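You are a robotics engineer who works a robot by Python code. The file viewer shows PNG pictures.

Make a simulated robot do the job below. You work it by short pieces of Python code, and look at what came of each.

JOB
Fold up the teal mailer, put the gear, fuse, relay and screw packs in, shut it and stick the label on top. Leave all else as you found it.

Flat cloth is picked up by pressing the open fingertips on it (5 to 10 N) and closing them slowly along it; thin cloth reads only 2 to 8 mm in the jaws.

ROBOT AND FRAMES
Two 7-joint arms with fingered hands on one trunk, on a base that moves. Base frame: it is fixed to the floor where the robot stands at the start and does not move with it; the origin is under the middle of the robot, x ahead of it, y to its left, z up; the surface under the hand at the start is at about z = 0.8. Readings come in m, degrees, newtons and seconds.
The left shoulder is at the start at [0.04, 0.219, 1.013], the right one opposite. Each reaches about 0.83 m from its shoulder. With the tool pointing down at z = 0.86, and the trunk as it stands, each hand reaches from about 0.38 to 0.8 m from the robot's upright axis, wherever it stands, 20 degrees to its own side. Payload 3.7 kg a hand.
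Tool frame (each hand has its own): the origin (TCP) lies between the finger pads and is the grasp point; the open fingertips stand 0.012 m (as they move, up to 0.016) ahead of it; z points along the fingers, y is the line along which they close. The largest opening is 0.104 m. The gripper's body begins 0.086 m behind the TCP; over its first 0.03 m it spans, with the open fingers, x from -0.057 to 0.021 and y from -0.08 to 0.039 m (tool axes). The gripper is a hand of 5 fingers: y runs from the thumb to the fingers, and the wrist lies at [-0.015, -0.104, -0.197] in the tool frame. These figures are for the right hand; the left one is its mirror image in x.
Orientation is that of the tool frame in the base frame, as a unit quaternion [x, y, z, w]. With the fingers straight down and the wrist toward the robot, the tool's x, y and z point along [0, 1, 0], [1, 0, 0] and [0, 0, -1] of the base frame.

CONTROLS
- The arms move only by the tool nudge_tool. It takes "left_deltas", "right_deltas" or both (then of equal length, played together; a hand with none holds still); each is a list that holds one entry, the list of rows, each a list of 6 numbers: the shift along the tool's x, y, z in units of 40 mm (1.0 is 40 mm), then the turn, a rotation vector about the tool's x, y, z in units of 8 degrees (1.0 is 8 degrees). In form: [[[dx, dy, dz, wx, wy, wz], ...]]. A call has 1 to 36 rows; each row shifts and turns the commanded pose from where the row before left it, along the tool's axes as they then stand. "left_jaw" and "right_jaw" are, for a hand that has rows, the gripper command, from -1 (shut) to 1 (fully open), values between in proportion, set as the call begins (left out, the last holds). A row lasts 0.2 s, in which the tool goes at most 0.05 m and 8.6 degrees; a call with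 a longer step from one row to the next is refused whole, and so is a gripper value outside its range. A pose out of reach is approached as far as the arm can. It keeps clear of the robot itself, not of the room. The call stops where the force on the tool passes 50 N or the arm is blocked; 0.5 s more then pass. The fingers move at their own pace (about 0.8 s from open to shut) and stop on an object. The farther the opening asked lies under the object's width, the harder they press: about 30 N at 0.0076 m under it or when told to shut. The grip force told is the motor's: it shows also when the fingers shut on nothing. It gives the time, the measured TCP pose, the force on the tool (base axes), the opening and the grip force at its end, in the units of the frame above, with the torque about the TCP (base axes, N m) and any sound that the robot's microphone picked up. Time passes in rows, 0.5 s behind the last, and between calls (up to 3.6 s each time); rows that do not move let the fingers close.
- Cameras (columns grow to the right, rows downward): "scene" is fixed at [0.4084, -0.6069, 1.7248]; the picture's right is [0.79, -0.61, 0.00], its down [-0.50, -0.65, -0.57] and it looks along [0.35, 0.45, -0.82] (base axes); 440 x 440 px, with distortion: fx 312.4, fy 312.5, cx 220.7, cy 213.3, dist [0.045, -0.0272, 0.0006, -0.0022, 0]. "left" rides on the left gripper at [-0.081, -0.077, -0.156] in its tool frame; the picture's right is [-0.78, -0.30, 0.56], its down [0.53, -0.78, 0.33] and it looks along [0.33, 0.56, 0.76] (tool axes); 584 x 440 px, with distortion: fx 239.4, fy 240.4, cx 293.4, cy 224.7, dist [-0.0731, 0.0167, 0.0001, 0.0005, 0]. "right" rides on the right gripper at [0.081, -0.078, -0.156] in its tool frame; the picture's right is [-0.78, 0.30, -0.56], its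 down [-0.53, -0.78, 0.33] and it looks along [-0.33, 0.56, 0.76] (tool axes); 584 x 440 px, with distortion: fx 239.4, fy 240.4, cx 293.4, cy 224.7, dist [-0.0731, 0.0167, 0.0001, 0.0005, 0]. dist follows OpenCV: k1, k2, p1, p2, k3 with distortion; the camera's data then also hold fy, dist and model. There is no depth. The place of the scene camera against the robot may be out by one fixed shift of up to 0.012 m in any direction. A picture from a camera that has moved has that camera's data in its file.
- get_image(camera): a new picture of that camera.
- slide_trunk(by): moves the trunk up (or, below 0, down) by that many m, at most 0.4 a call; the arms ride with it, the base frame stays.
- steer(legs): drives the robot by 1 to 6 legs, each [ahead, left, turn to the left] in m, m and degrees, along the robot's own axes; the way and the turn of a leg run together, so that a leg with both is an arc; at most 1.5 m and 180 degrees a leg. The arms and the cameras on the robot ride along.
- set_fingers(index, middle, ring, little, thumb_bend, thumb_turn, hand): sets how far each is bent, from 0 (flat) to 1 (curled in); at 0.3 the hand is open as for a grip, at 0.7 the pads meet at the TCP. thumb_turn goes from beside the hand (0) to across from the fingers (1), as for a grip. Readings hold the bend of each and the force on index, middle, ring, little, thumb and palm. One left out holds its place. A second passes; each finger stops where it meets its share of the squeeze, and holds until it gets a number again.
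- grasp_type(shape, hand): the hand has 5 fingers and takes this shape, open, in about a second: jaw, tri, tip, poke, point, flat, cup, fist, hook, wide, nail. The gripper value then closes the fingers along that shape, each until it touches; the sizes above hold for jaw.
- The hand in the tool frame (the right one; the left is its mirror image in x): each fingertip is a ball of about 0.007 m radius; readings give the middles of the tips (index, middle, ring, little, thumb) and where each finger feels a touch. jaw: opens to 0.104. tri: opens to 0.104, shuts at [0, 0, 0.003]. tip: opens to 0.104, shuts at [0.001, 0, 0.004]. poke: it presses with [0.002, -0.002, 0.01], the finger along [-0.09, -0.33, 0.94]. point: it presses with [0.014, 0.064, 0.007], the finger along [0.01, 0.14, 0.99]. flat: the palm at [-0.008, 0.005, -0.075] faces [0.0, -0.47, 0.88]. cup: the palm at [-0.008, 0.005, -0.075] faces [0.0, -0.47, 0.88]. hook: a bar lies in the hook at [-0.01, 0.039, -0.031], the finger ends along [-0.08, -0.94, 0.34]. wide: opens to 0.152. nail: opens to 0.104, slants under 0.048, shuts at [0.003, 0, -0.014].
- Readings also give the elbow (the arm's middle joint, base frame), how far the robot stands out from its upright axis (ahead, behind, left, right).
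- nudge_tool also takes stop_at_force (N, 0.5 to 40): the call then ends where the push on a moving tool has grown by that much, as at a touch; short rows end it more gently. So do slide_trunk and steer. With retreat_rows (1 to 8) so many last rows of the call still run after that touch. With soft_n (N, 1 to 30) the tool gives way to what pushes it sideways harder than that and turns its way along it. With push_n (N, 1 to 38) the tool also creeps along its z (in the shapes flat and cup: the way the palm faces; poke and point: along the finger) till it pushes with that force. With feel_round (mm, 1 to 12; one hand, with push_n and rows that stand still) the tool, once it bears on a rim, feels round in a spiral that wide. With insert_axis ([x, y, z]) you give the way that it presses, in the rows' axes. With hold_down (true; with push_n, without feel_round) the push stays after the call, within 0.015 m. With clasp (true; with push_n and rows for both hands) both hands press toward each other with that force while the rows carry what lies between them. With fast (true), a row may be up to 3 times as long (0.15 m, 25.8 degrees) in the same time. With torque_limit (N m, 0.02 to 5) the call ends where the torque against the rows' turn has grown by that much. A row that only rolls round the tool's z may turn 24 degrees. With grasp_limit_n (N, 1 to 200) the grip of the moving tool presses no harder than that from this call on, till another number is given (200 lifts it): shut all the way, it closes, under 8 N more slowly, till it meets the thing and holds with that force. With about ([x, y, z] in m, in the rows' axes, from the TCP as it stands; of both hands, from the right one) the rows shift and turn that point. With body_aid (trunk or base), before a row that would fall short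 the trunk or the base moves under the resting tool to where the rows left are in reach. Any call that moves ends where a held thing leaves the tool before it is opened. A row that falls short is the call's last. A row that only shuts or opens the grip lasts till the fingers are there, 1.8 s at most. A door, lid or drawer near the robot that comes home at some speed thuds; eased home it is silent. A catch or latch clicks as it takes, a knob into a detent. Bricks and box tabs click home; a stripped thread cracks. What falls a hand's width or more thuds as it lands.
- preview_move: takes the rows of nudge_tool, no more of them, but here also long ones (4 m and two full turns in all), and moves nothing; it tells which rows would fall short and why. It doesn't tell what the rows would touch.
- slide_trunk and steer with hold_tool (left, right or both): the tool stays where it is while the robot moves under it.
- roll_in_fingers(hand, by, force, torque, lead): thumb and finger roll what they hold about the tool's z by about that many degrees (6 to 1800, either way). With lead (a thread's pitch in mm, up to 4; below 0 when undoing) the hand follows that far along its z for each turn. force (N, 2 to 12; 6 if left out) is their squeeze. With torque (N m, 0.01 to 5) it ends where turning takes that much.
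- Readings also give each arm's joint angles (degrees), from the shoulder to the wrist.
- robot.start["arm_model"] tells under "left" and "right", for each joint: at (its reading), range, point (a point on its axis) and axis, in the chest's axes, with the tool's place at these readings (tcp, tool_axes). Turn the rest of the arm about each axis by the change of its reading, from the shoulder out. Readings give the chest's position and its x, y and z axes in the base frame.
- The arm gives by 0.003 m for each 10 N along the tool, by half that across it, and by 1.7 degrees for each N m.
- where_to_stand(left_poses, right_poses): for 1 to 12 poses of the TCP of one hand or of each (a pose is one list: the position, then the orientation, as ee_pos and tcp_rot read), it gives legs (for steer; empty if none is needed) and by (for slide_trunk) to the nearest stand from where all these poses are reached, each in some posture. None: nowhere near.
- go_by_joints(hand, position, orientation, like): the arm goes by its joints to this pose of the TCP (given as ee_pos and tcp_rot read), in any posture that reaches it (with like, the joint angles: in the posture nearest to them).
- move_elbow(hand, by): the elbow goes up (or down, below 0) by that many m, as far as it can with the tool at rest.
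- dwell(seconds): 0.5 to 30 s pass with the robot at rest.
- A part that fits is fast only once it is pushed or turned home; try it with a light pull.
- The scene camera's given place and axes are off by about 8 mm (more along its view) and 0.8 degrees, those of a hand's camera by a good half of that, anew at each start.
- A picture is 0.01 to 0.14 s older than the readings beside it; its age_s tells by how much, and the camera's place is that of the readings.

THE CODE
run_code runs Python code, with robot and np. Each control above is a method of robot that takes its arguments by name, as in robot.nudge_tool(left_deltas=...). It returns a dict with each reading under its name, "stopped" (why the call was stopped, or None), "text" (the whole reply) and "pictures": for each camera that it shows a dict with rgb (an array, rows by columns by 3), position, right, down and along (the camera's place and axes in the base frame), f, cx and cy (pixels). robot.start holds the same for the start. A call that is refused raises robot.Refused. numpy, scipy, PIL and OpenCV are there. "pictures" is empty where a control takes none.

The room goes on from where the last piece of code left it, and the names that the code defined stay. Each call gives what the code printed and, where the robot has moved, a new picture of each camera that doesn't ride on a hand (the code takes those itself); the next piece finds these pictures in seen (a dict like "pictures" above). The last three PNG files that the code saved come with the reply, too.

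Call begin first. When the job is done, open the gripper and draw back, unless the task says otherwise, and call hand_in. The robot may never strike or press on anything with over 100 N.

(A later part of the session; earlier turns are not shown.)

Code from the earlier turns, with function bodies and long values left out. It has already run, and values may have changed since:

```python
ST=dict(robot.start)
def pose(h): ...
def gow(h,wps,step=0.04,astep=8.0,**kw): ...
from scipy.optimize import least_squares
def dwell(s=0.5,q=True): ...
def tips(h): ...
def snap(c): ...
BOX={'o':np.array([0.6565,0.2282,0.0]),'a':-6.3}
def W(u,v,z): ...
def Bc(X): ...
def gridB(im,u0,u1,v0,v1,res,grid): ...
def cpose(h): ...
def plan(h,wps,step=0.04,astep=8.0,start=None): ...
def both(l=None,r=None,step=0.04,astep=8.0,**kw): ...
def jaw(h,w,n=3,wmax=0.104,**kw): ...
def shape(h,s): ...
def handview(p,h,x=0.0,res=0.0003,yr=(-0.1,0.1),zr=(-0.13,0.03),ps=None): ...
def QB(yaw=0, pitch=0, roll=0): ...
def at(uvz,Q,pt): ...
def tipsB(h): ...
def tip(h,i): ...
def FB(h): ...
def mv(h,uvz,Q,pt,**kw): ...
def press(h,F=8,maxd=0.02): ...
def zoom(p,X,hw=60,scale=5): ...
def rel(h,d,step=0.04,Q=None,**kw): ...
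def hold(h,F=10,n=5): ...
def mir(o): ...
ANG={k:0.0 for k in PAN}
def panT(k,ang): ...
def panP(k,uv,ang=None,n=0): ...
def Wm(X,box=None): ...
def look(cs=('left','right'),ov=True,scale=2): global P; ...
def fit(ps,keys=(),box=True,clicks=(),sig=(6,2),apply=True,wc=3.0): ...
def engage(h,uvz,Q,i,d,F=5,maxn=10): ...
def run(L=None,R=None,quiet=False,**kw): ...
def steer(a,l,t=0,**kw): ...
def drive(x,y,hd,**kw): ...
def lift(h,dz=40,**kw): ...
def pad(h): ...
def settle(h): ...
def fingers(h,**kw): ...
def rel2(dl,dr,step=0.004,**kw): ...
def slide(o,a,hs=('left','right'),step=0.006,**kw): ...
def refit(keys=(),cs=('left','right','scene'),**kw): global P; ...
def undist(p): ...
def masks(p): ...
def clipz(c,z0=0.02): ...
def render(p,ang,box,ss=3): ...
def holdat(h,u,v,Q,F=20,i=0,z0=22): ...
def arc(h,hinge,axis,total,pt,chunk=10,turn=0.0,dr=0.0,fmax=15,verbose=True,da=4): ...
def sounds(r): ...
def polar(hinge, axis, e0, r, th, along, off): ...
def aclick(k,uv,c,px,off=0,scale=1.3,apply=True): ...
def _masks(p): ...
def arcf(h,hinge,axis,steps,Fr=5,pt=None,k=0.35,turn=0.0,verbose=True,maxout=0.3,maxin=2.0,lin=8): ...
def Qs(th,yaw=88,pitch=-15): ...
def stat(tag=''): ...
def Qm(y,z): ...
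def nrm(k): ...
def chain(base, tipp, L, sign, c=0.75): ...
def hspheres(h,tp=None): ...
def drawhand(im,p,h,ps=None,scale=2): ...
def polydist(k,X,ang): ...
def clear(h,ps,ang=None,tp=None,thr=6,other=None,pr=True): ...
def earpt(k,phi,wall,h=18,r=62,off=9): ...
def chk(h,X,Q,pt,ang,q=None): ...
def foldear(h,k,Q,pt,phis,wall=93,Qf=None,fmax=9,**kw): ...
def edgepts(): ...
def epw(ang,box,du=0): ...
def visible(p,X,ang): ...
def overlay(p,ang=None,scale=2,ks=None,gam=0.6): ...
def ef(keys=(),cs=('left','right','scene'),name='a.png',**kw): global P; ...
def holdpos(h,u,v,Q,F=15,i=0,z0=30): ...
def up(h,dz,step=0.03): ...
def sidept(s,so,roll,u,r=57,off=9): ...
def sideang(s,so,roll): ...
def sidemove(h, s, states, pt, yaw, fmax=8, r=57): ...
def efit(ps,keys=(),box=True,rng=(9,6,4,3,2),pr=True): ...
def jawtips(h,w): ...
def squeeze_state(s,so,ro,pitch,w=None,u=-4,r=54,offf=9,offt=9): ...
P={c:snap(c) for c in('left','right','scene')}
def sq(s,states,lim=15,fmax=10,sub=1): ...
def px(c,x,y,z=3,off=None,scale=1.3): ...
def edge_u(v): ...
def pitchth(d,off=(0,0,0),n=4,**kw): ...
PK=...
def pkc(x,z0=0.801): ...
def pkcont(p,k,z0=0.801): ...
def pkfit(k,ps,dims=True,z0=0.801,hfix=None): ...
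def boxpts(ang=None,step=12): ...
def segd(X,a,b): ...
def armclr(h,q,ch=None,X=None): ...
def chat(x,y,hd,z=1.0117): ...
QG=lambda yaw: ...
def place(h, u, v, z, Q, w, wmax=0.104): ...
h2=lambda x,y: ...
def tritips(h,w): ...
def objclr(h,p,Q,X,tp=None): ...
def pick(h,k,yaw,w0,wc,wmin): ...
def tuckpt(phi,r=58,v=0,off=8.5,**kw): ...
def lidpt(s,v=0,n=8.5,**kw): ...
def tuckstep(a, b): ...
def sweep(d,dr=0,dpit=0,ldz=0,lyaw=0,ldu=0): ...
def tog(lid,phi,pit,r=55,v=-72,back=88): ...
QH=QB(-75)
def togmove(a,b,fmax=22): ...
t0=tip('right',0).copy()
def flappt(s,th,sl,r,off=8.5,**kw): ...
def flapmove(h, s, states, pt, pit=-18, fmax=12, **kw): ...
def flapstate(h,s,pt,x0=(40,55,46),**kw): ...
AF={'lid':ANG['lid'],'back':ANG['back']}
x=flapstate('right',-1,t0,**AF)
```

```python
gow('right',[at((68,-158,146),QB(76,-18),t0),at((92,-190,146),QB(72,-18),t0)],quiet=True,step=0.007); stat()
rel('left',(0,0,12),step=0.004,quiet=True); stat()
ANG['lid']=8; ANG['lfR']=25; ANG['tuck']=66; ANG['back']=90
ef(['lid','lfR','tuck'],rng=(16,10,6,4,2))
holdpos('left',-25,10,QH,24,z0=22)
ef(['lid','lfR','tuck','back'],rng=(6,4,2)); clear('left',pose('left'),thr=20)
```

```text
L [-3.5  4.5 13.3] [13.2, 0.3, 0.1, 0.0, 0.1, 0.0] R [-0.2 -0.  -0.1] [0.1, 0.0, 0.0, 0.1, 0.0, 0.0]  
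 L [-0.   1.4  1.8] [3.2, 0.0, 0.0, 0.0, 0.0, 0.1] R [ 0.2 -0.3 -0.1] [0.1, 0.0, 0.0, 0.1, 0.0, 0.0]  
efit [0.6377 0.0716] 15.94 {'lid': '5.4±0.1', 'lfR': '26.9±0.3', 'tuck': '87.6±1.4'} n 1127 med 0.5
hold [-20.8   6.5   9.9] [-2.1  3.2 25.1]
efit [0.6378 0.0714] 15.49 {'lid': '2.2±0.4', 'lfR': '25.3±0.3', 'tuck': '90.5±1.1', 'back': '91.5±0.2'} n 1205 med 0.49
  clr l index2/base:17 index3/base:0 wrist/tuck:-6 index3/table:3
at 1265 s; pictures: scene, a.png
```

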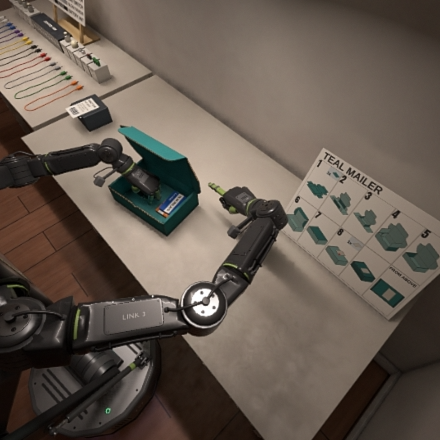

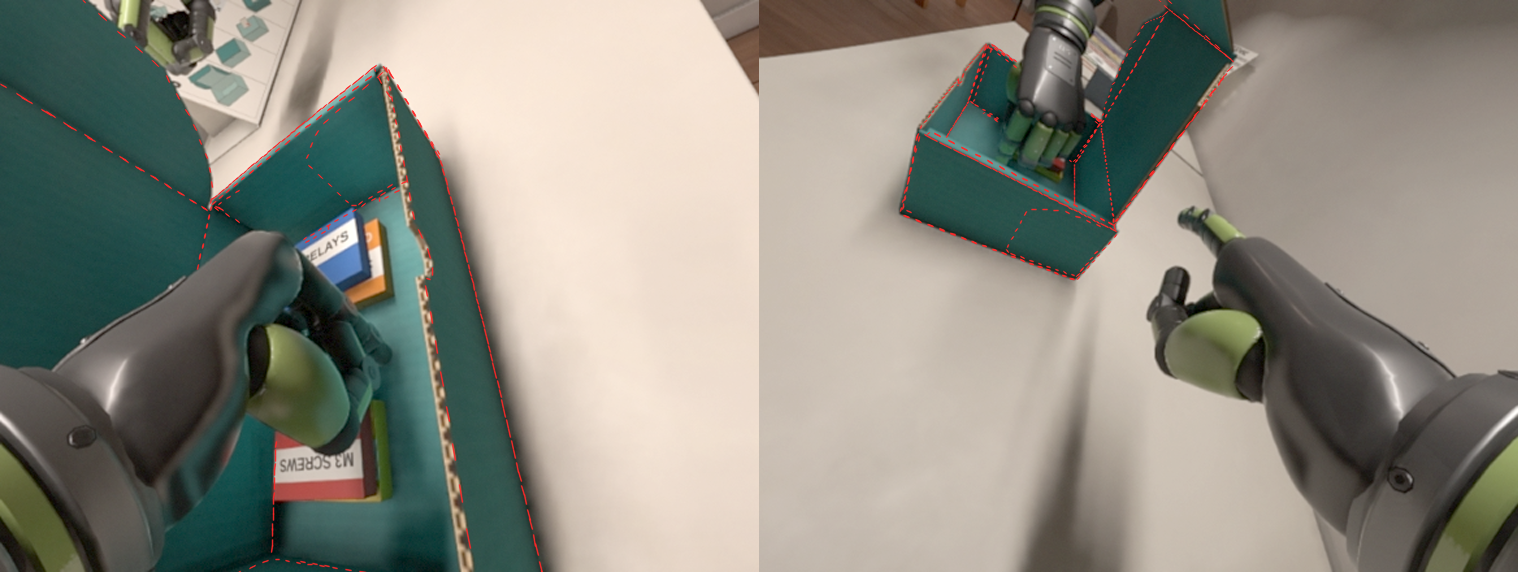

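```python
ANG['tuck']=68
AF={'lid':ANG['lid']+2,'back':ANG['back']}
mv('right',flappt(-1,25,76,58,18,lid=ANG['lid']),QB(74,-18),t0,quiet=True,step=0.012); stat()
ok=flapmove('right',-1,[(25,76,58,74,16),(45,77,57,76,8.5),(72,78,54,76,8.5)],t0,**AF)
ANG['lfR']=62; ANG['lid']+=5; ef(['lid','lfR'],rng=(16,10,6,4,2)); print(tipsB('right')[0],flappt(-1,ANG['lfR'],78,54))
```

```text
L [-2.5  4.2 25.7] [25.8, 0.0, 0.0, 0.0, 0.0, 0.0] R [-0.2 -0.4  0.1] [0.0, 0.1, 0.1, 0.0, 0.0, 0.0]  
45.0 L [-4.8  5.2 26.7] [26.5, 0.0, 0.0, 0.0, 0.1, 0.0] R [ 1.3 -1.2 -1.6] [1.9, 0.0, 0.1, 0.0, 0.0, 0.0]  
72.0 L [-5.3  7.3 27.7] [27.9, 0.1, 0.1, 0.0, 0.0, 0.0] R [ 1.  -1.8 -0.7] [1.9, 0.0, 0.0, 0.0, 0.0, 0.1]  
efit [0.6383 0.0711] 15.31 {'lid': '3.2±0.1', 'lfR': '75.3±0.5'} n 1192 med 0.5
[  27.9 -139.5  158.7] [  23.4855 -136.9348  153.0151]
at 1270 s; pictures: scene, a.png
```

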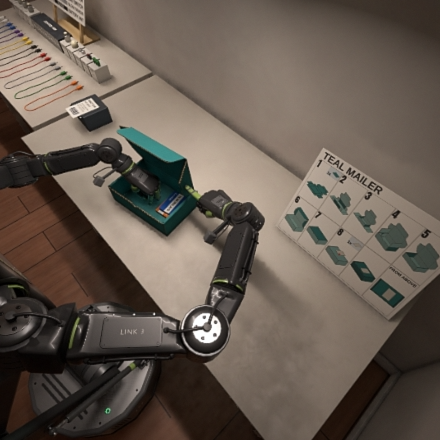

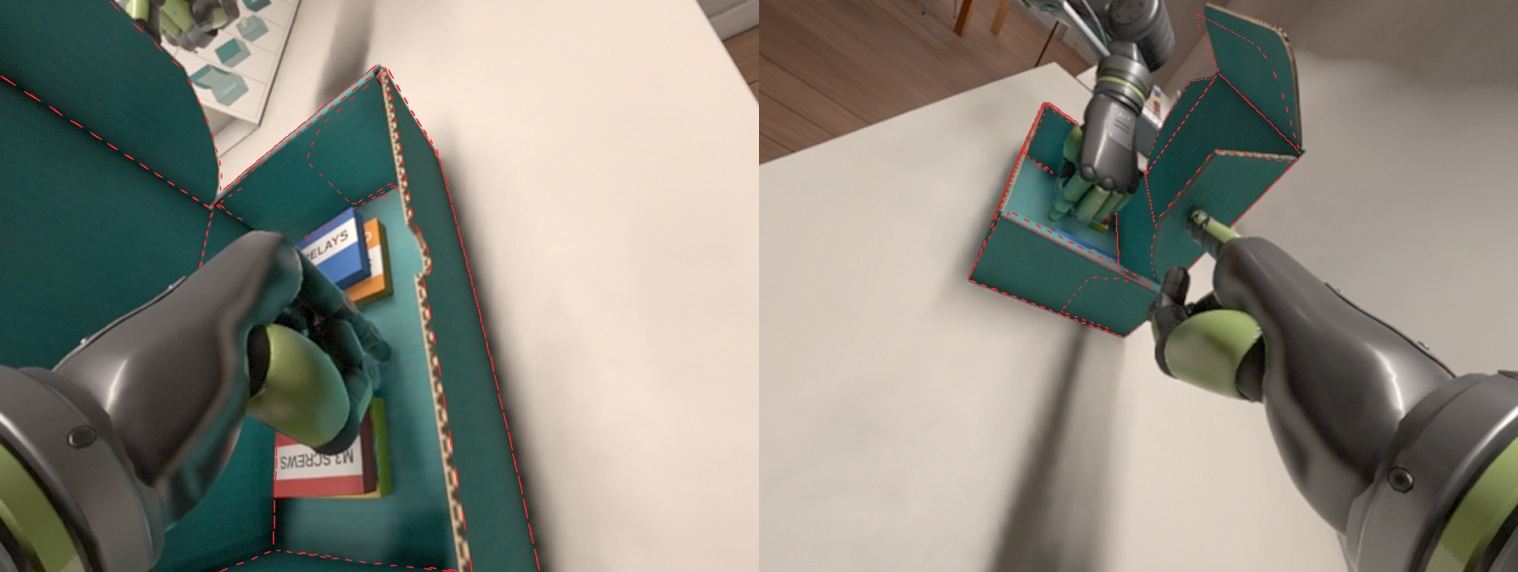

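```python
AF={'lid':ANG['lid'],'back':ANG['back']}
x=flapstate('right',-1,t0,(72,78,54),**AF); print(x)
ok=flapmove('right',-1,[(x[0],x[1],x[2],76,8.5),(113,80,54,76,8.5)],t0,**AF)
dwell(1.5); ANG['lfR']=113; ANG['tuck']=58; ef(['lid','lfR','tuck'],rng=(10,6,4,2))
ok=flapmove('right',-1,[(113,80,54,76,8.5),(72,80,54,76,12)],t0,**AF)
ANG['lfR']=85; ef(['lid','lfR','tuck'],rng=(10,6,4,2))
```

```text
[72.8185 77.179  54.9323]
113.0 L [-6.1  7.6 27.3] [27.8, 0.0, 0.0, 0.0, 0.0, 0.0] R [-0.4 -1.9 -0.5] [1.7, 0.0, 0.1, 0.1, 0.0, 0.0]  
efit [0.6385 0.071 ] 15.56 {'lid': '3.6±0.2', 'lfR': '115.5±0.4', 'tuck': '60.7±0.3'} n 1069 med 0.5
72.0 L [-4.3  6.6 27.1] [27.1, 0.0, 0.0, 0.0, 0.0, 0.0] R [-0.5 -0.2 -0.5] [0.4, 0.0, 0.0, 0.0, 0.1, 0.1]  
efit [0.6384 0.0714] 15.47 {'lid': '3.3±0.2', 'lfR': '95.3±0.8', 'tuck': '61.7±0.3'} n 1088 med 0.49
at 1277 s; pictures: scene, a.png
```

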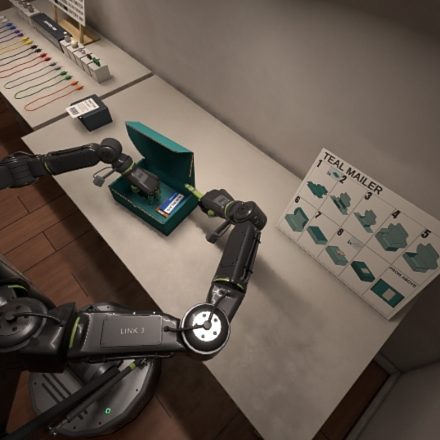

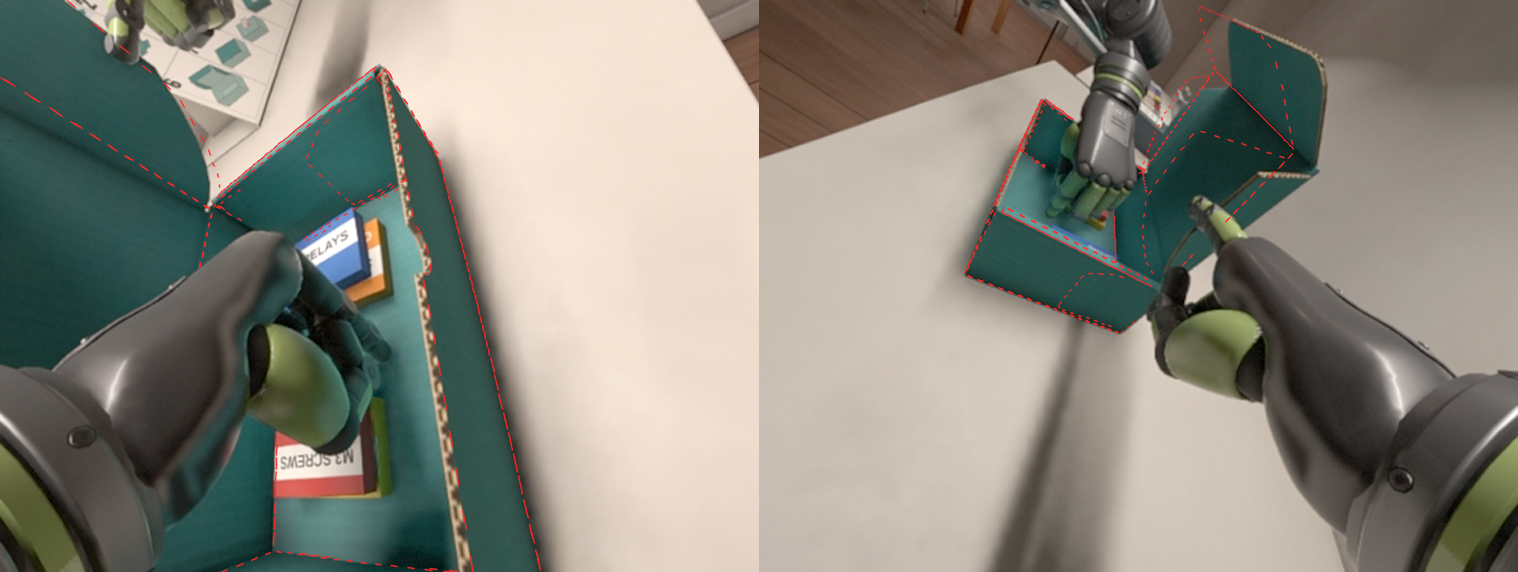

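```python
rel('right',(-20,-5,0),step=0.005,quiet=True); stat(); rel('right',(0,-45,0),step=0.015,quiet=True); stat()
ANG['lid']=-4; ANG['lfR']=80; ANG['back']=89
ef(['lid','lfR','tuck','back'],rng=(20,14,10,6,4,2))
```

```text
L [-5.1  6.2 26.1] [27.0, 0.1, 0.0, 0.1, 0.0, 0.1] R [ 0.1 -0.7 -0.4] [0.0, 0.0, 0.0, 0.1, 0.0, 0.1]  
 L [-4.9  6.6 26.9] [27.0, 0.1, 0.0, 0.1, 0.0, 0.0] R [ 0.1 -1.  -0.2] [0.0, 0.0, 0.0, 0.0, 0.0, 0.0]  
efit [0.6381 0.0715] 15.46 {'lid': '-4.3±0.4', 'lfR': '66.9±0.5', 'tuck': '58.9±0.3', 'back': '89.9±0.3'} n 1340 med 0.49
at 1280 s; pictures: scene, a.png
```

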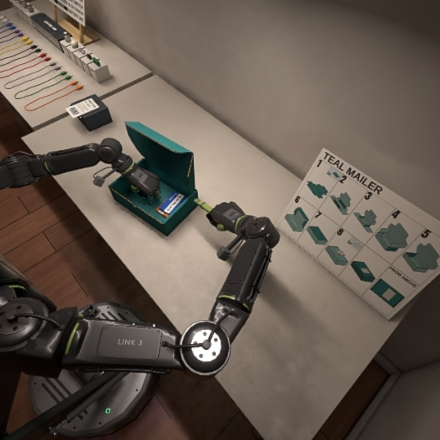

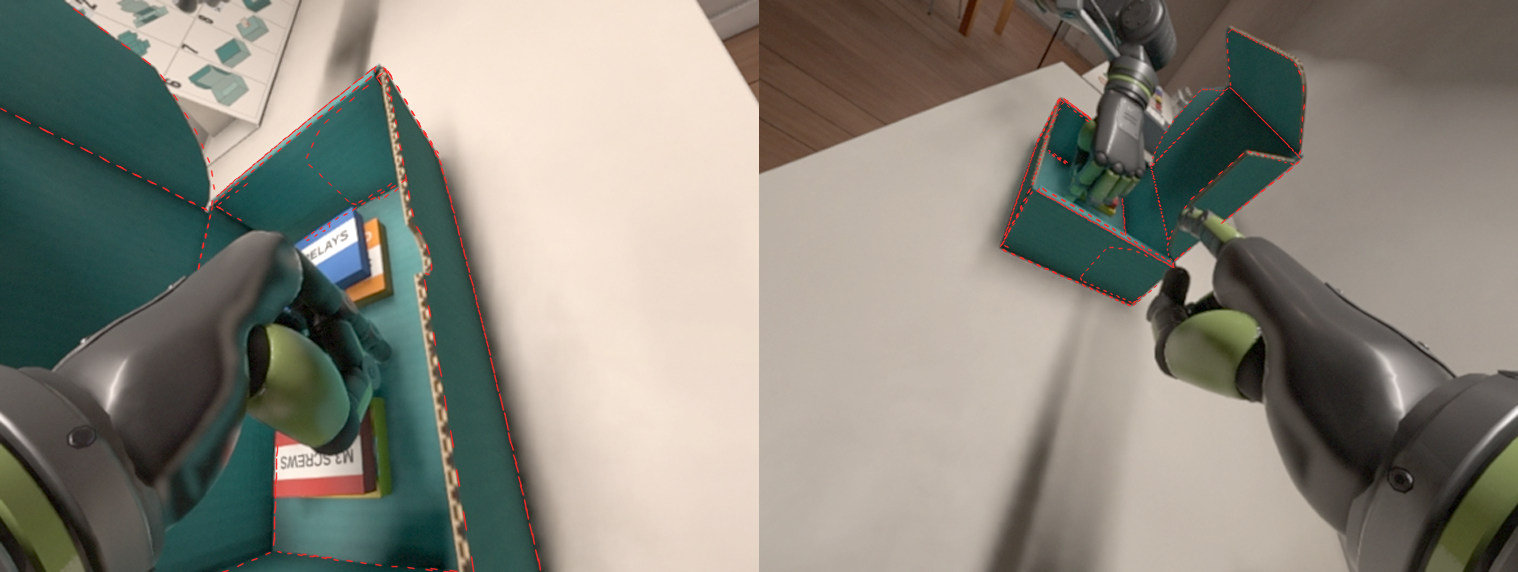

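```python
AF={'lid':ANG['lid'],'back':ANG['back']}
mv('right',flappt(-1,67,78,48,22,**AF),QB(76,-18),t0,quiet=True,step=0.012); stat()
ok=flapmove('right',-1,[(67,78,48,76,20),(80,78,48,76,8.5),(100,79,47,76,8.5),(113,79,46,76,8.5)],t0,**AF)
ANG['lfR']=112; ef(['lid','lfR'],rng=(14,10,6,4,2)); print(tipsB('right')[0],flapstate('right',-1,t0,(110,78,46)))
```

```text
L [-5.9  4.9 27.1] [27.3, 0.0, 0.0, 0.0, 0.0, 0.1] R [ 0.3  0.6 -0.6] [0.1, 0.0, 0.1, 0.0, 0.1, 0.0]  
80.0 L [-5.1  6.5 27.5] [27.5, 0.0, 0.0, 0.0, 0.1, 0.0] R [ 0.7 -0.2  0. ] [0.8, 0.1, 0.1, 0.1, 0.0, 0.0]  
100.0 L [-5.2  7.7 27.5] [27.5, 0.1, 0.0, 0.1, 0.0, 0.0] R [-0.1 -1.9  0.3] [1.7, 0.0, 0.0, 0.0, 0.0, 0.0]  
113.0 L [-5.1  7.3 27.2] [26.8, 0.1, 0.0, 0.0, 0.1, 0.1] R [-0.6 -1.6  0.7] [1.5, 0.0, 0.0, 0.1, 0.0, 0.1]  
efit [0.6382 0.0718] 15.51 {'lid': '-5.6±0.1', 'lfR': '113.0±0.4'} n 1236 med 0.51
[  38.5 -103.1  172.8] [111.6904  77.8741  48.0759]
at 1286 s; pictures: scene, a.png
```

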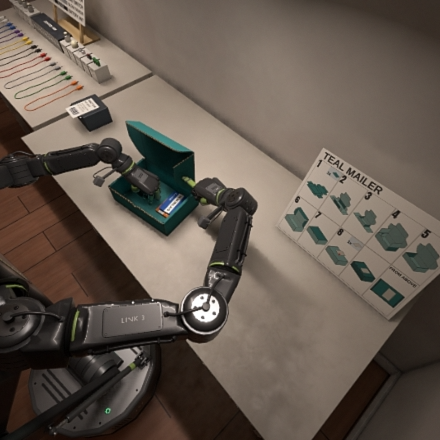

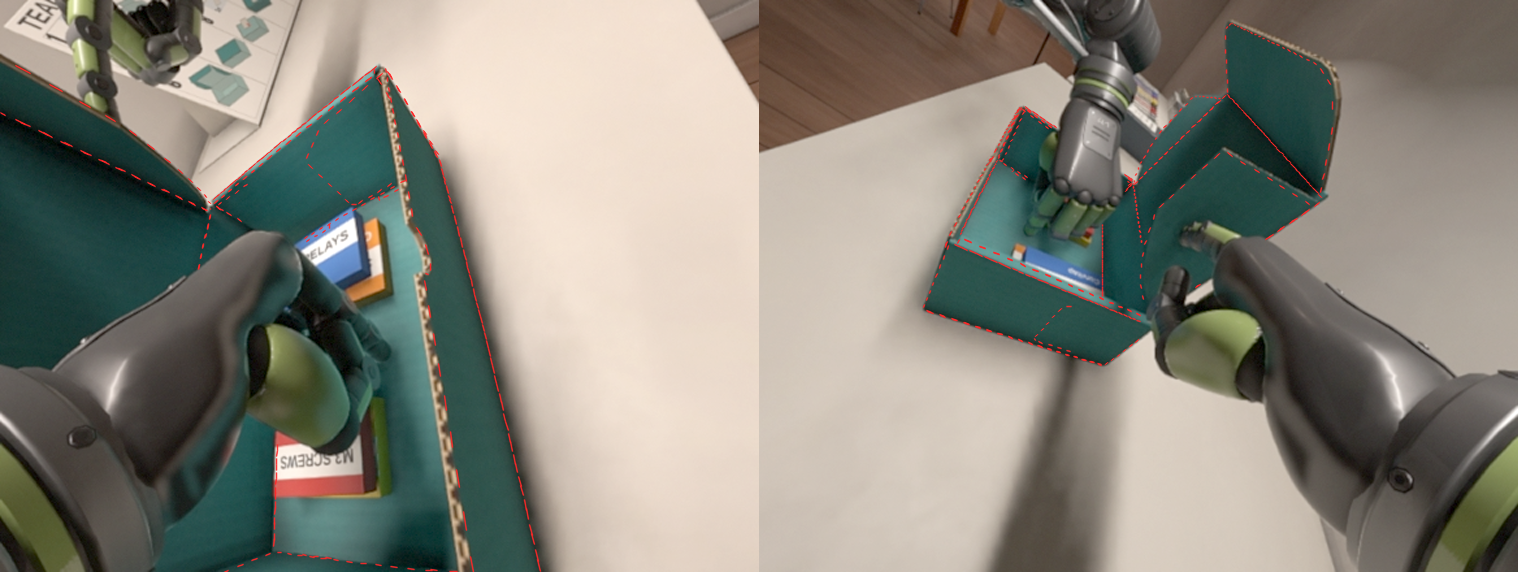

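```python
dwell(0.5); print(tip('right',0),t0,tipsB('right')[0],flappt(-1,113,79,46,**AF))
rel('right',(0,-50,0),step=0.008,quiet=True); stat()
ANG['lfR']=85; ef(['lid','lfR','tuck'],rng=(14,10,6,4,2))
```

```text
[ 0.0201  0.0938 -0.0223] [ 0.0119  0.097  -0.0245] [  33.6 -104.7  160.7] [  42.617  -104.8507  161.7591]
 L [-5.5  6.4 27.1] [27.3, 0.0, 0.0, 0.0, 0.1, 0.0] R [-0.6  0.3  0.2] [0.0, 0.1, 0.0, 0.1, 0.1, 0.0]  
efit [0.6383 0.0708] 15.61 {'lid': '-3.6±0.1', 'lfR': '84.8±0.6', 'tuck': '59.8±0.3'} n 1311 med 0.49
at 1289 s; pictures: scene, a.png
```

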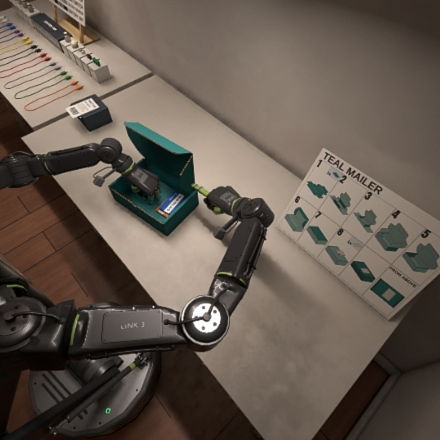

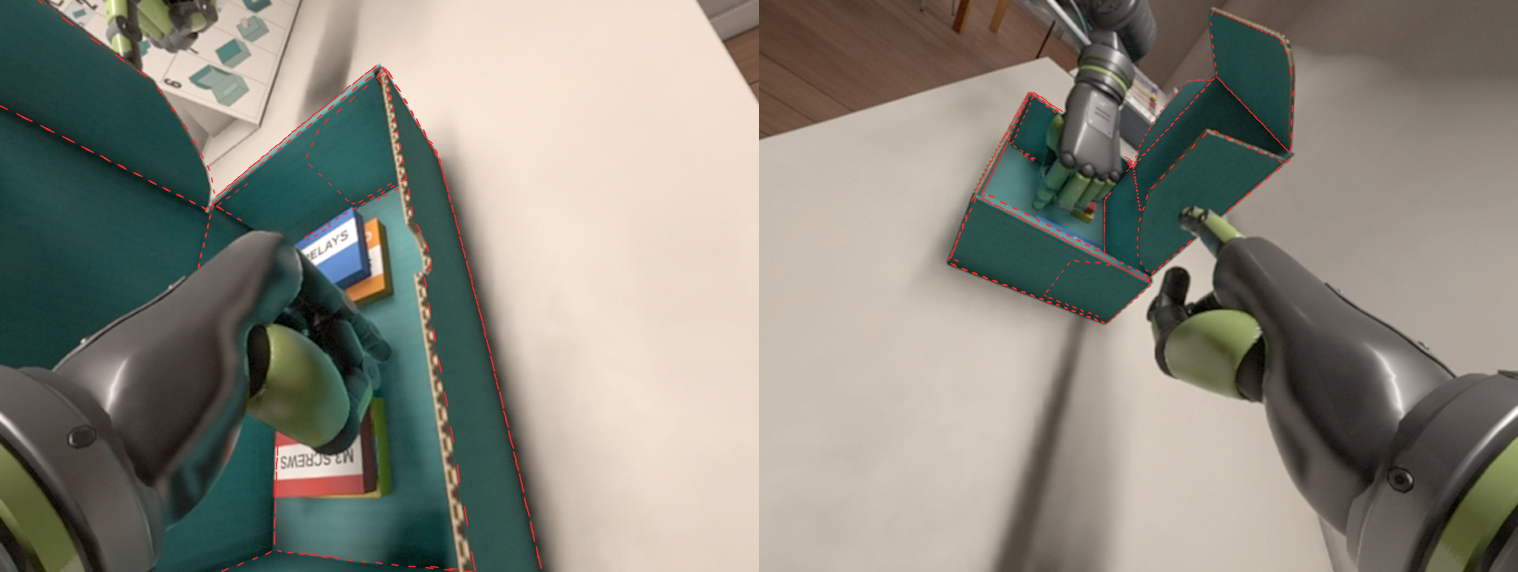

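```python
AF={'lid':-5.0,'back':ANG['back']}
ok=flapmove('right',-1,[(82,78,48,76,22),(100,79,47,76,8.5),(117,79,46,76,8.5)],t0,**AF); dwell(1.0)
rel('right',(0,-55,0),step=0.008,quiet=True); stat()
ANG['lfR']=88; ef(['lid','lfR','tuck'],rng=(10,6,4,2))
gow('right',[at((-20,-210,170),QB(60,-15),t0)],quiet=True)
rel('left',(0,0,14),step=0.004,quiet=True); rel('left',(-25,0,20),step=0.01,quiet=True); rel('left',(-15,10,85),step=0.02,quiet=True); stat()
mv('left',(-110,170,170),QB(-35),(0,0,0),quiet=True)
ef(['lid','lfR','tuck','lfL','back','front'],rng=(6,4,2))
look(('left',),ov=False)
```

```text
100.0 L [-5.   7.4 27.8] [27.0, 0.0, 0.0, 0.0, 0.0, 0.0] R [-0.9 -0.6  0.2] [0.9, 0.0, 0.0, 0.1, 0.0, 0.0]  
117.0 L [-5.   6.5 27.6] [27.3, 0.0, 0.1, 0.0, 0.0, 0.0] R [-0.8 -2.7 -0.8] [1.6, 0.0, 0.0, 0.0, 0.1, 0.0]  
 L [-4.   6.4 26.8] [27.1, 0.1, 0.0, 0.1, 0.1, 0.0] R [-0.3  0.2  0.3] [0.0, 0.0, 0.0, 0.0, 0.0, 0.0]  
efit [0.6385 0.0711] 15.58 {'lid': '-4.9±0.1', 'lfR': '90.4±0.6', 'tuck': '58.9±0.3'} n 1306 med 0.5
 L [-0.4  0.2 -1.4] [0.1, 0.1, 0.1, 0.0, 0.1, 0.1] R [ 0.1 -0.1  0. ] [0.0, 0.0, 0.1, 0.0, 0.0, 0.1]  
efit [0.6436 0.0656] 15.84 {'lid': '-4.1±0.5', 'lfR': '91.1±0.6', 'tuck': '60.4±0.3', 'lfL': '-1.0±0.7', 'back': '89.6±0.3', 'front': '87.3±0.2'} n 1791 med 0.36
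at 1302 s; pictures: scene, a.png, left.png
```

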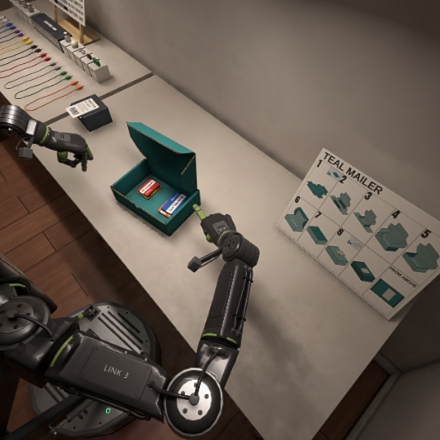

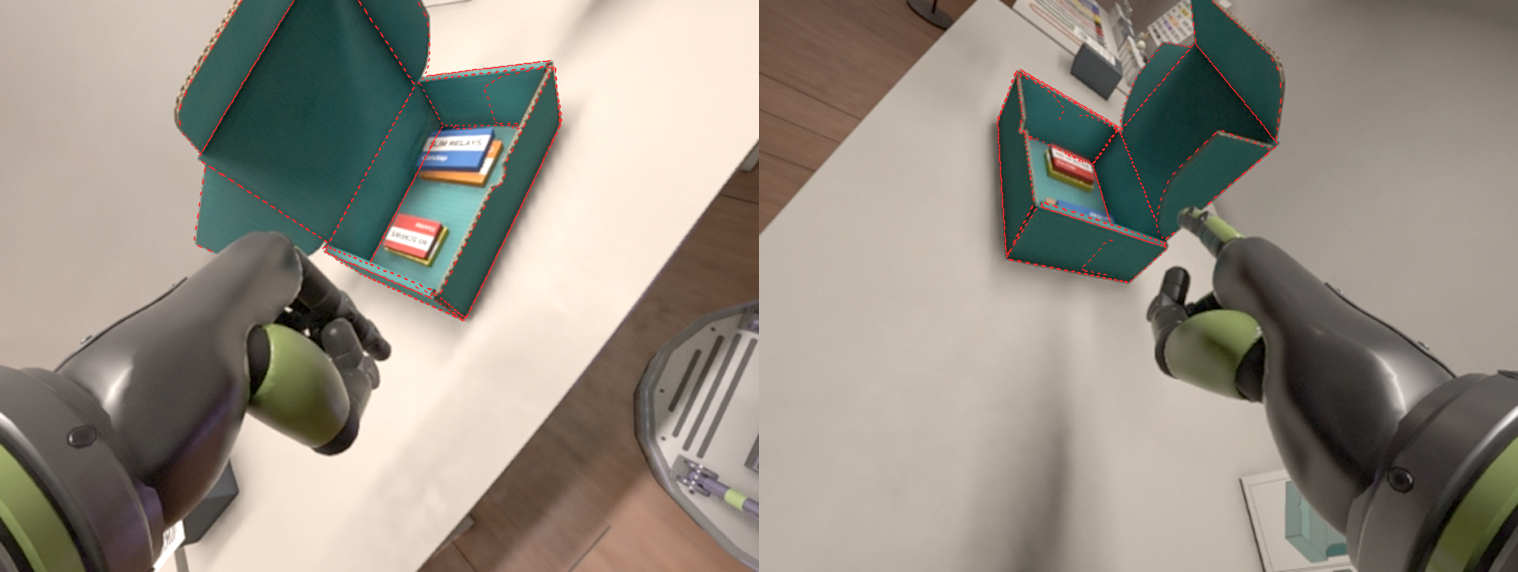

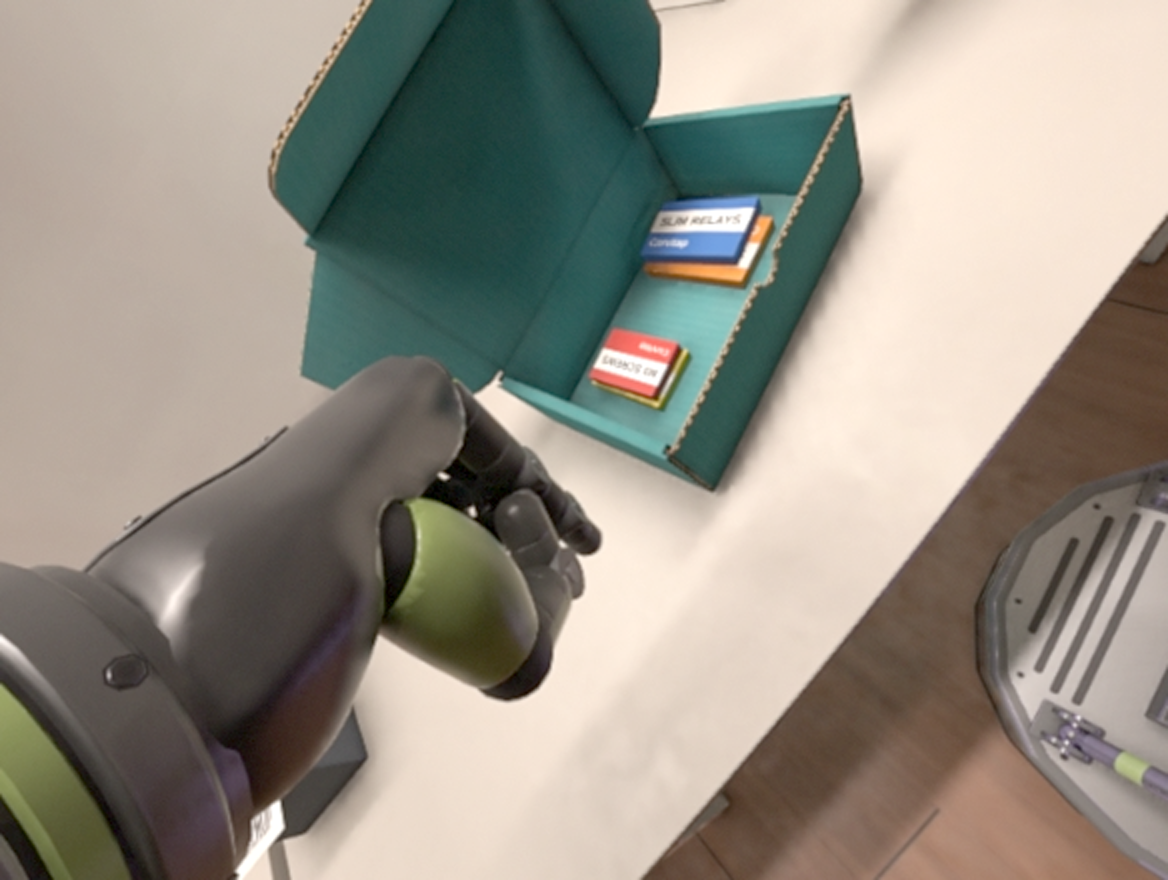

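```python
PK['relay']=list(W(0.02,-0.06,0)[:2])+[BOX['a'],86,50,13]; PK['screw']=list(W(0.025,0.06,0)[:2])+[BOX['a'],65,45,13]
pkfit('relay',[P['left']],dims=False,z0=0.818); pkfit('screw',[P['left']],dims=False,z0=0.817)
for k,z0 in(('relay',0.818),('screw',0.817)): print(k,np.array([Bc(x)*1000 for x in pkc(PK[k],z0)[4:]]).round().tolist())
mv('right',(-130,-160,170),QB(35),(0,0,0),quiet=True); shape('right','poke')
mv('left',(-130,200,170),QB(-45,-10),(0,0,0),quiet=True)
shape('left','point'); fingers('left',index=0,thumb_bend=1,thumb_turn=1); dwell(0.8); tl=tip('left',0).copy(); r0=tip('right',0).copy(); print(tl,r0)
b=W(-0.505,0.01,0); drive(b[0],b[1],BOX['a'],hold_tool='both')
ef(['lid','lfL'],rng=(9,6,4,2))
q=chk('right',(-30,8,9),QB(40),r0,ANG)
q=ST['left_joint angles']
for th,sl,r,yaw,off in((0,76,58,-70,17),(45,77,56,-76,8.5),(117,79,46,-76,8.5)):
    q=chk('left',flappt(1,th,sl,r,off),QB(yaw,-18),tl,{**ANG,'lfL':th},q)
```

```text
relay [ 0.6842  0.0079 20.8334 86.     50.     13.    ] ['left'] rms 0.52
screw [ 0.6482  0.128  16.2674 65.     45.     13.    ] ['left'] rms 0.53
relay [[64.0, -38.0, 30.0], [-22.0, -45.0, 30.0], [-17.0, -95.0, 30.0], [68.0, -88.0, 30.0]]
screw [[54.0, 82.0, 29.0], [-11.0, 81.0, 29.0], [-11.0, 36.0, 29.0], [54.0, 37.0, 29.0]]
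[-0.0116  0.0979 -0.0255] [0.0025 0.0009 0.0038]
base [0.1534, -0.0588, 15.9] None
efit [0.6427 0.065 ] 15.98 {'lid': '-3.8±0.1', 'lfL': '-3.4±0.9'} n 1542 med 0.48
[-30   8   9] [ 72.  30. -92. 104.  48. -54.  44.] 0.0 index3/base:-1 index3/table:2
[105. 173. 154.] [ 54.  36. -29.  60.  96. -80. -65.] 0.0 
[ 55. 161. 159.] [ 49.  40. -28.  71.  99. -83. -64.] 0.0 index3/lfL:1
[ 44. 102. 162.] [ 48.  37. -30.  80.  95. -78. -55.] 0.0 index3/lfL:0
at 1313 s; pictures: scene, a.png
```

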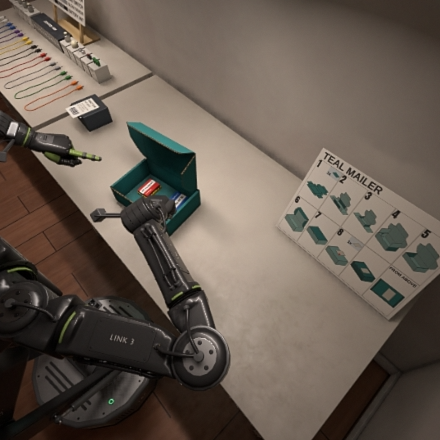

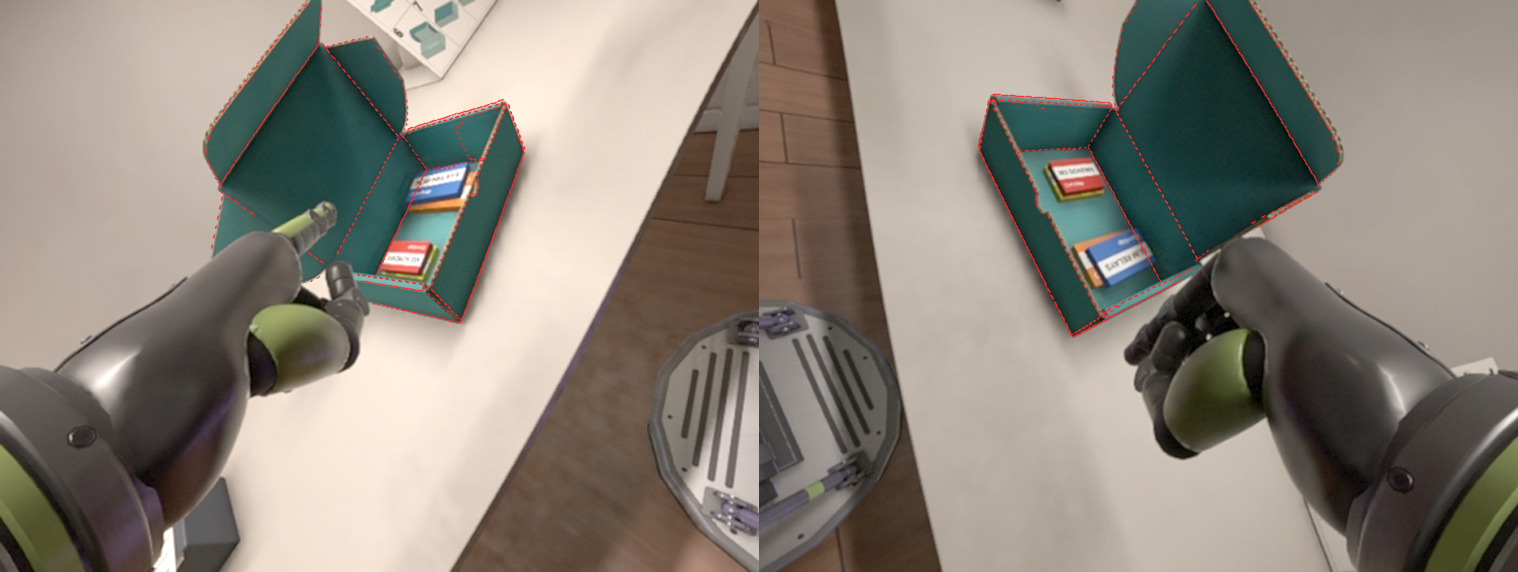

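```python
mv('right',(-35,0,125),QB(40),r0,quiet=True); holdpos('right',-30,8,QB(40),20,z0=45)
gow('left',[at((20,235,150),QB(-65,-18),tl),at((115,220,146),QB(-72,-18),tl),at(flappt(1,0,68,56,17),QB(-74,-18),tl)],quiet=True,step=0.025); stat()
def flapmove2(h,s,states,pt,pit=-18,fmax=10):
    # th, sl, r, yaw, off, lid
    for a,b in zip(states[:-1],states[1:]):
        a=np.array(a,float);b=np.array(b,float); n=max(2,int(np.ceil(abs(b[0]-a[0])/4)))
        path=[at(flappt(s,x[0],x[1],x[2],x[4],lid=x[5]),QB(x[3],pit),pt) for x in np.linspace(a,b,n+1)[1:]]
        run(**{'L' if h=='left' else 'R':path},quiet=True); stat(str(b[0])); err=np.linalg.norm(pose(h)[0]-path[-1][0])
        if np.linalg.norm(FB(h))>fmax or ST['stopped'] or err>0.012: print('ABORT',err); return False
    return True
ok=flapmove2('left',1,[(0,68,56,-74,17,-4),(25,70,56,-76,9,4),(45,73,55,-76,8.5,5),(65,76,52,-76,8.5,3)],tl)
ANG['lfL']=62; ANG['lid']=3; ef(['lid','lfL'],rng=(16,10,6,4,2)); print(tipsB('left')[0],flapstate('left',1,tl,(65,76,52)))
```

```text
hold [-30.2   8.3  11.1] [ 1.8 -2.3 19.6]
 L [-0.1  0.  -0.6] [0.1, 0.0, 0.0, 0.1, 0.0, 0.1] R [ 1.5 -0.6 18.1] [17.7, 0.1, 0.1, 0.1, 0.0, 0.0]  
25.0 L [0.6 0.2 1.3] [0.9, 0.0, 0.1, 0.1, 0.0, 0.0] R [-1.2 -2.3 19.7] [19.1, 0.0, 0.0, 0.1, 0.0, 0.0]  
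45.0 L [1.5 0.1 2.3] [2.8, 0.1, 0.0, 0.0, 0.1, 0.0] R [-3.3 -2.9 20.9] [21.0, 0.1, 0.0, 0.1, 0.0, 0.1]  
65.0 L [1.4 0.4 2.3] [2.1, 0.0, 0.0, 0.0, 0.1, 0.0] R [-5.2 -4.8 22.1] [21.2, 0.0, 0.0, 0.0, 0.0, 0.0]  
efit [0.6446 0.065 ] 15.87 {'lid': '8.5±0.2', 'lfL': '40.4±0.7'} n 872 med 0.5
[ 38.7 146.  163.1] [61.56   80.1485 47.9127]
at 1332 s; pictures: scene, a.png
```

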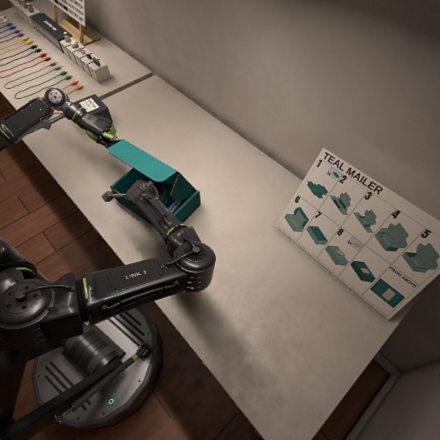

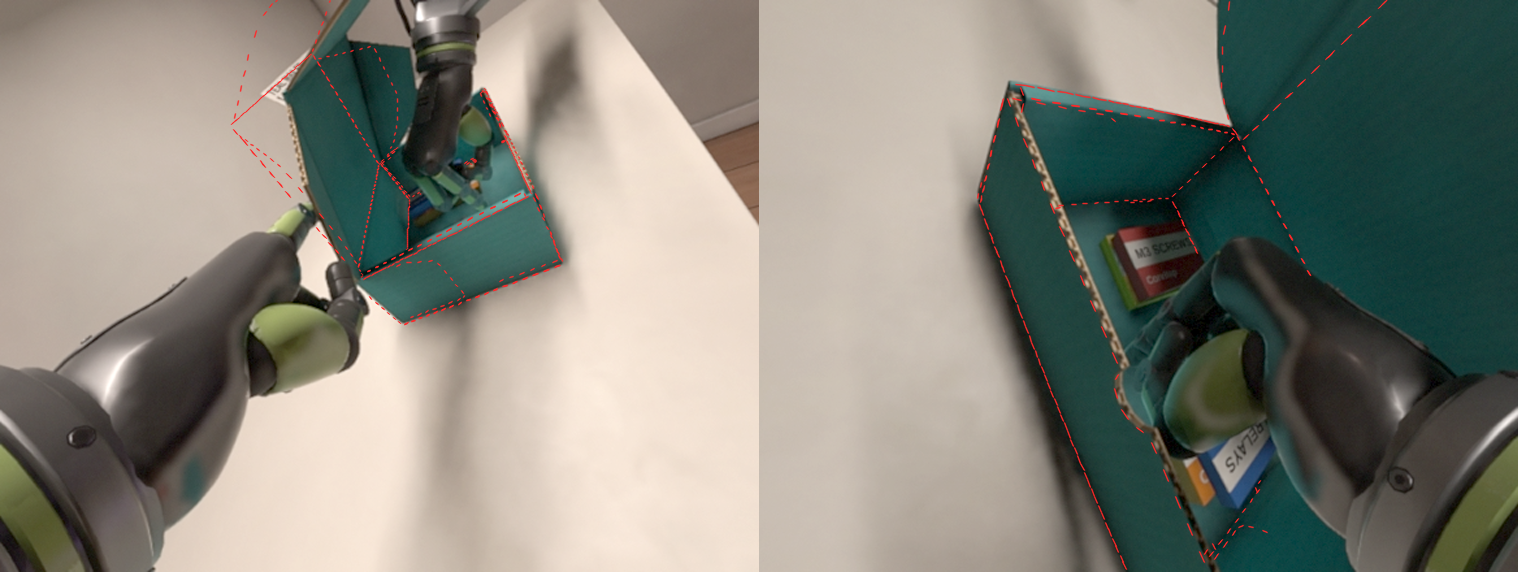

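```python
ANG['lid']=20; ANG['lfL']=25
ef(['lid','lfL','back'],rng=(16,10,6,4,2)); print(tipsB('left')[0],flappt(1,ANG['lfL'],76,40),clear('right',pose('right'),thr=25))
```

```text
efit [0.6448 0.0651] 15.98 {'lid': '20.4±0.3', 'lfL': '15.8±0.3', 'back': '92.7±0.2'} n 1013 med 0.46
  clr r index2/base:18 index3/base:0 thumb1/front:3 thumb2/front:6 thumb3/front:21 wrist/tuck:1 index2/table:21 index3/table:3
[ 38.7 145.8 163.1] [ 45.9324 155.8035 148.2404] {('index2', 'base'): 18, ('index3', 'base'): 0, ('thumb1', 'front'): 3, ('thumb2', 'front'): 6, ('thumb3', 'front'): 21, ('wrist', 'tuck'): 1, ('index2', 'table'): 21, ('index3', 'table'): 3}
at 1332 s; pictures: a.png
```

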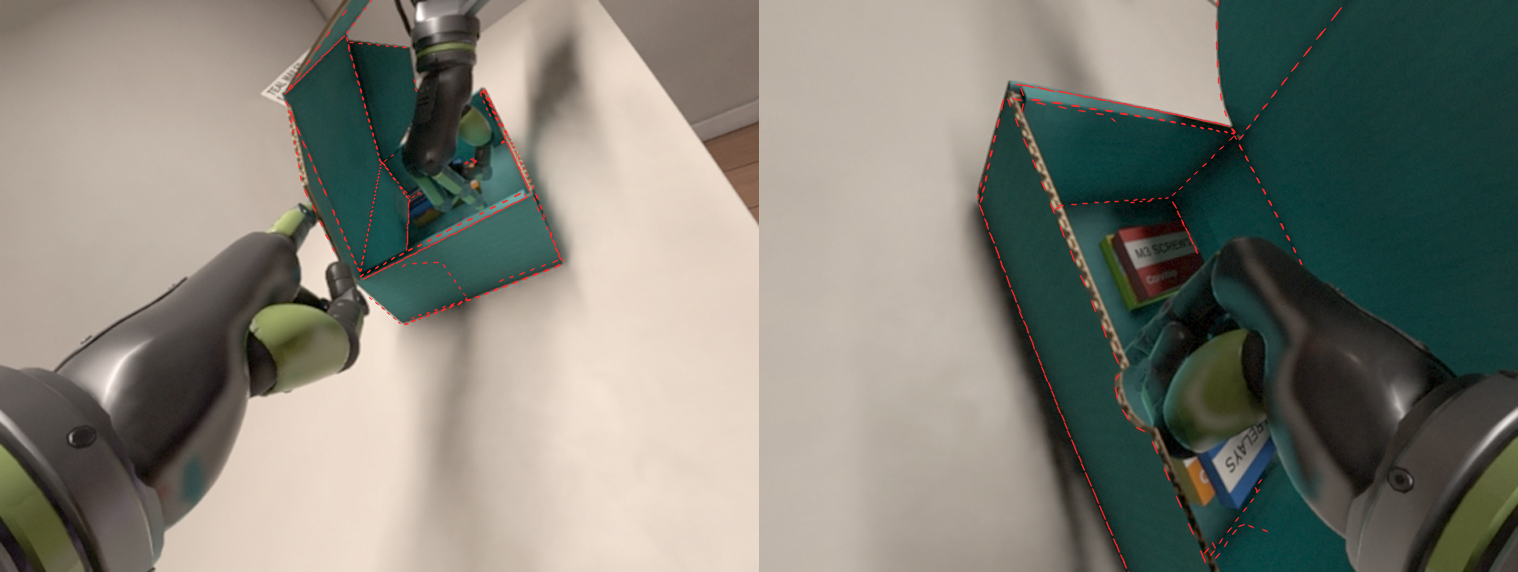

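```python
gow('left',[at((70,160,158),QB(-76,-18),tl),at((104,174,150),QB(-76,-18),tl)],quiet=True,step=0.007); stat()
ANG['lid']=3; ANG['lfL']=2; ANG['back']=90
ef(['lid','lfL'],rng=(16,10,6,4,2))
L0=ANG['lid']; print(L0)
ok=flapmove2('left',1,[(0,68,58,-76,12,L0),(24,69,58,-76,8.5,L0+17),(45,70,57,-76,8.5,L0+14)],tl)
ANG['lfL']=42; ANG['lid']=L0+14; ef(['lid','lfL'],rng=(16,10,6,4,2)); print(tipsB('left')[0],flapstate('left',1,tl,(45,70,57)))
```

```text
L [-0.1 -0.7  1.3] [0.1, 0.0, 0.0, 0.0, 0.0, 0.0] R [-5.8 -6.  21.8] [22.1, 0.0, 0.0, 0.1, 0.0, 0.0]  
efit [0.6443 0.0659] 15.63 {'lid': '9.8±0.1', 'lfL': '8.0±0.4'} n 1053 med 0.52
9.762351289960408
24.0 L [2.7 1.4 0.6] [2.0, 0.0, 0.0, 0.0, 0.1, 0.0] R [-5.8 -5.3 22.9] [22.2, 0.0, 0.0, 0.0, 0.0, 0.1]  
45.0 L [0.5 2.6 0.1] [2.2, 0.1, 0.0, 0.0, 0.0, 0.1] R [-4.1 -4.9 20.8] [21.5, 0.0, 0.0, 0.0, 0.0, 0.1]  
efit [0.645  0.0658] 16.13 {'lid': '24.2±0.2', 'lfL': '24.7±0.6'} n 907 med 0.55
[ 24.7 165.4 127.7] [44.0419 69.9717 56.2528]
at 1339 s; pictures: scene, a.png
```

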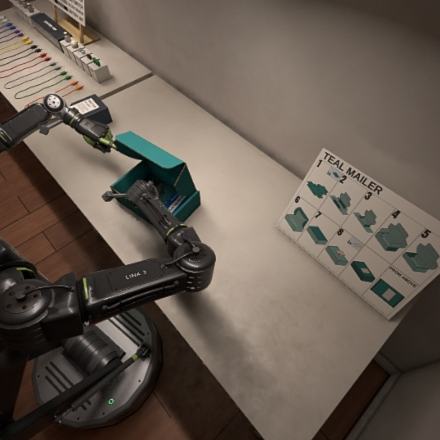

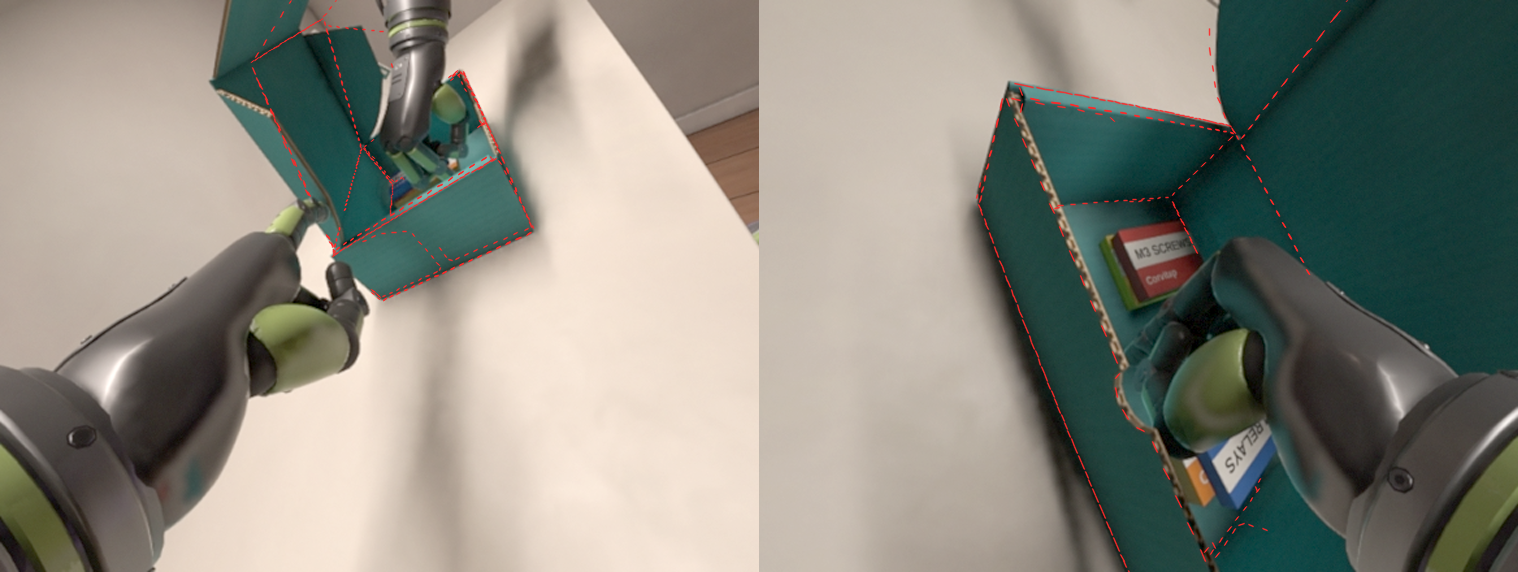

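```python
ANG['lid']=15; ANG['lfL']=50
ef(['lid','lfL','back'],rng=(16,10,6,4,2)); print(tipsB('left')[0],flapstate('left',1,tl,(45,70,57)))
```

```text
efit [0.645  0.0658] 15.98 {'lid': '9.3±0.3', 'lfL': '48.0±0.3', 'back': '91.9±0.2'} n 1121 med 0.49
[ 24.2 165.5 127.7] [52.1515 60.3546 64.6831]
at 1339 s; pictures: a.png
```

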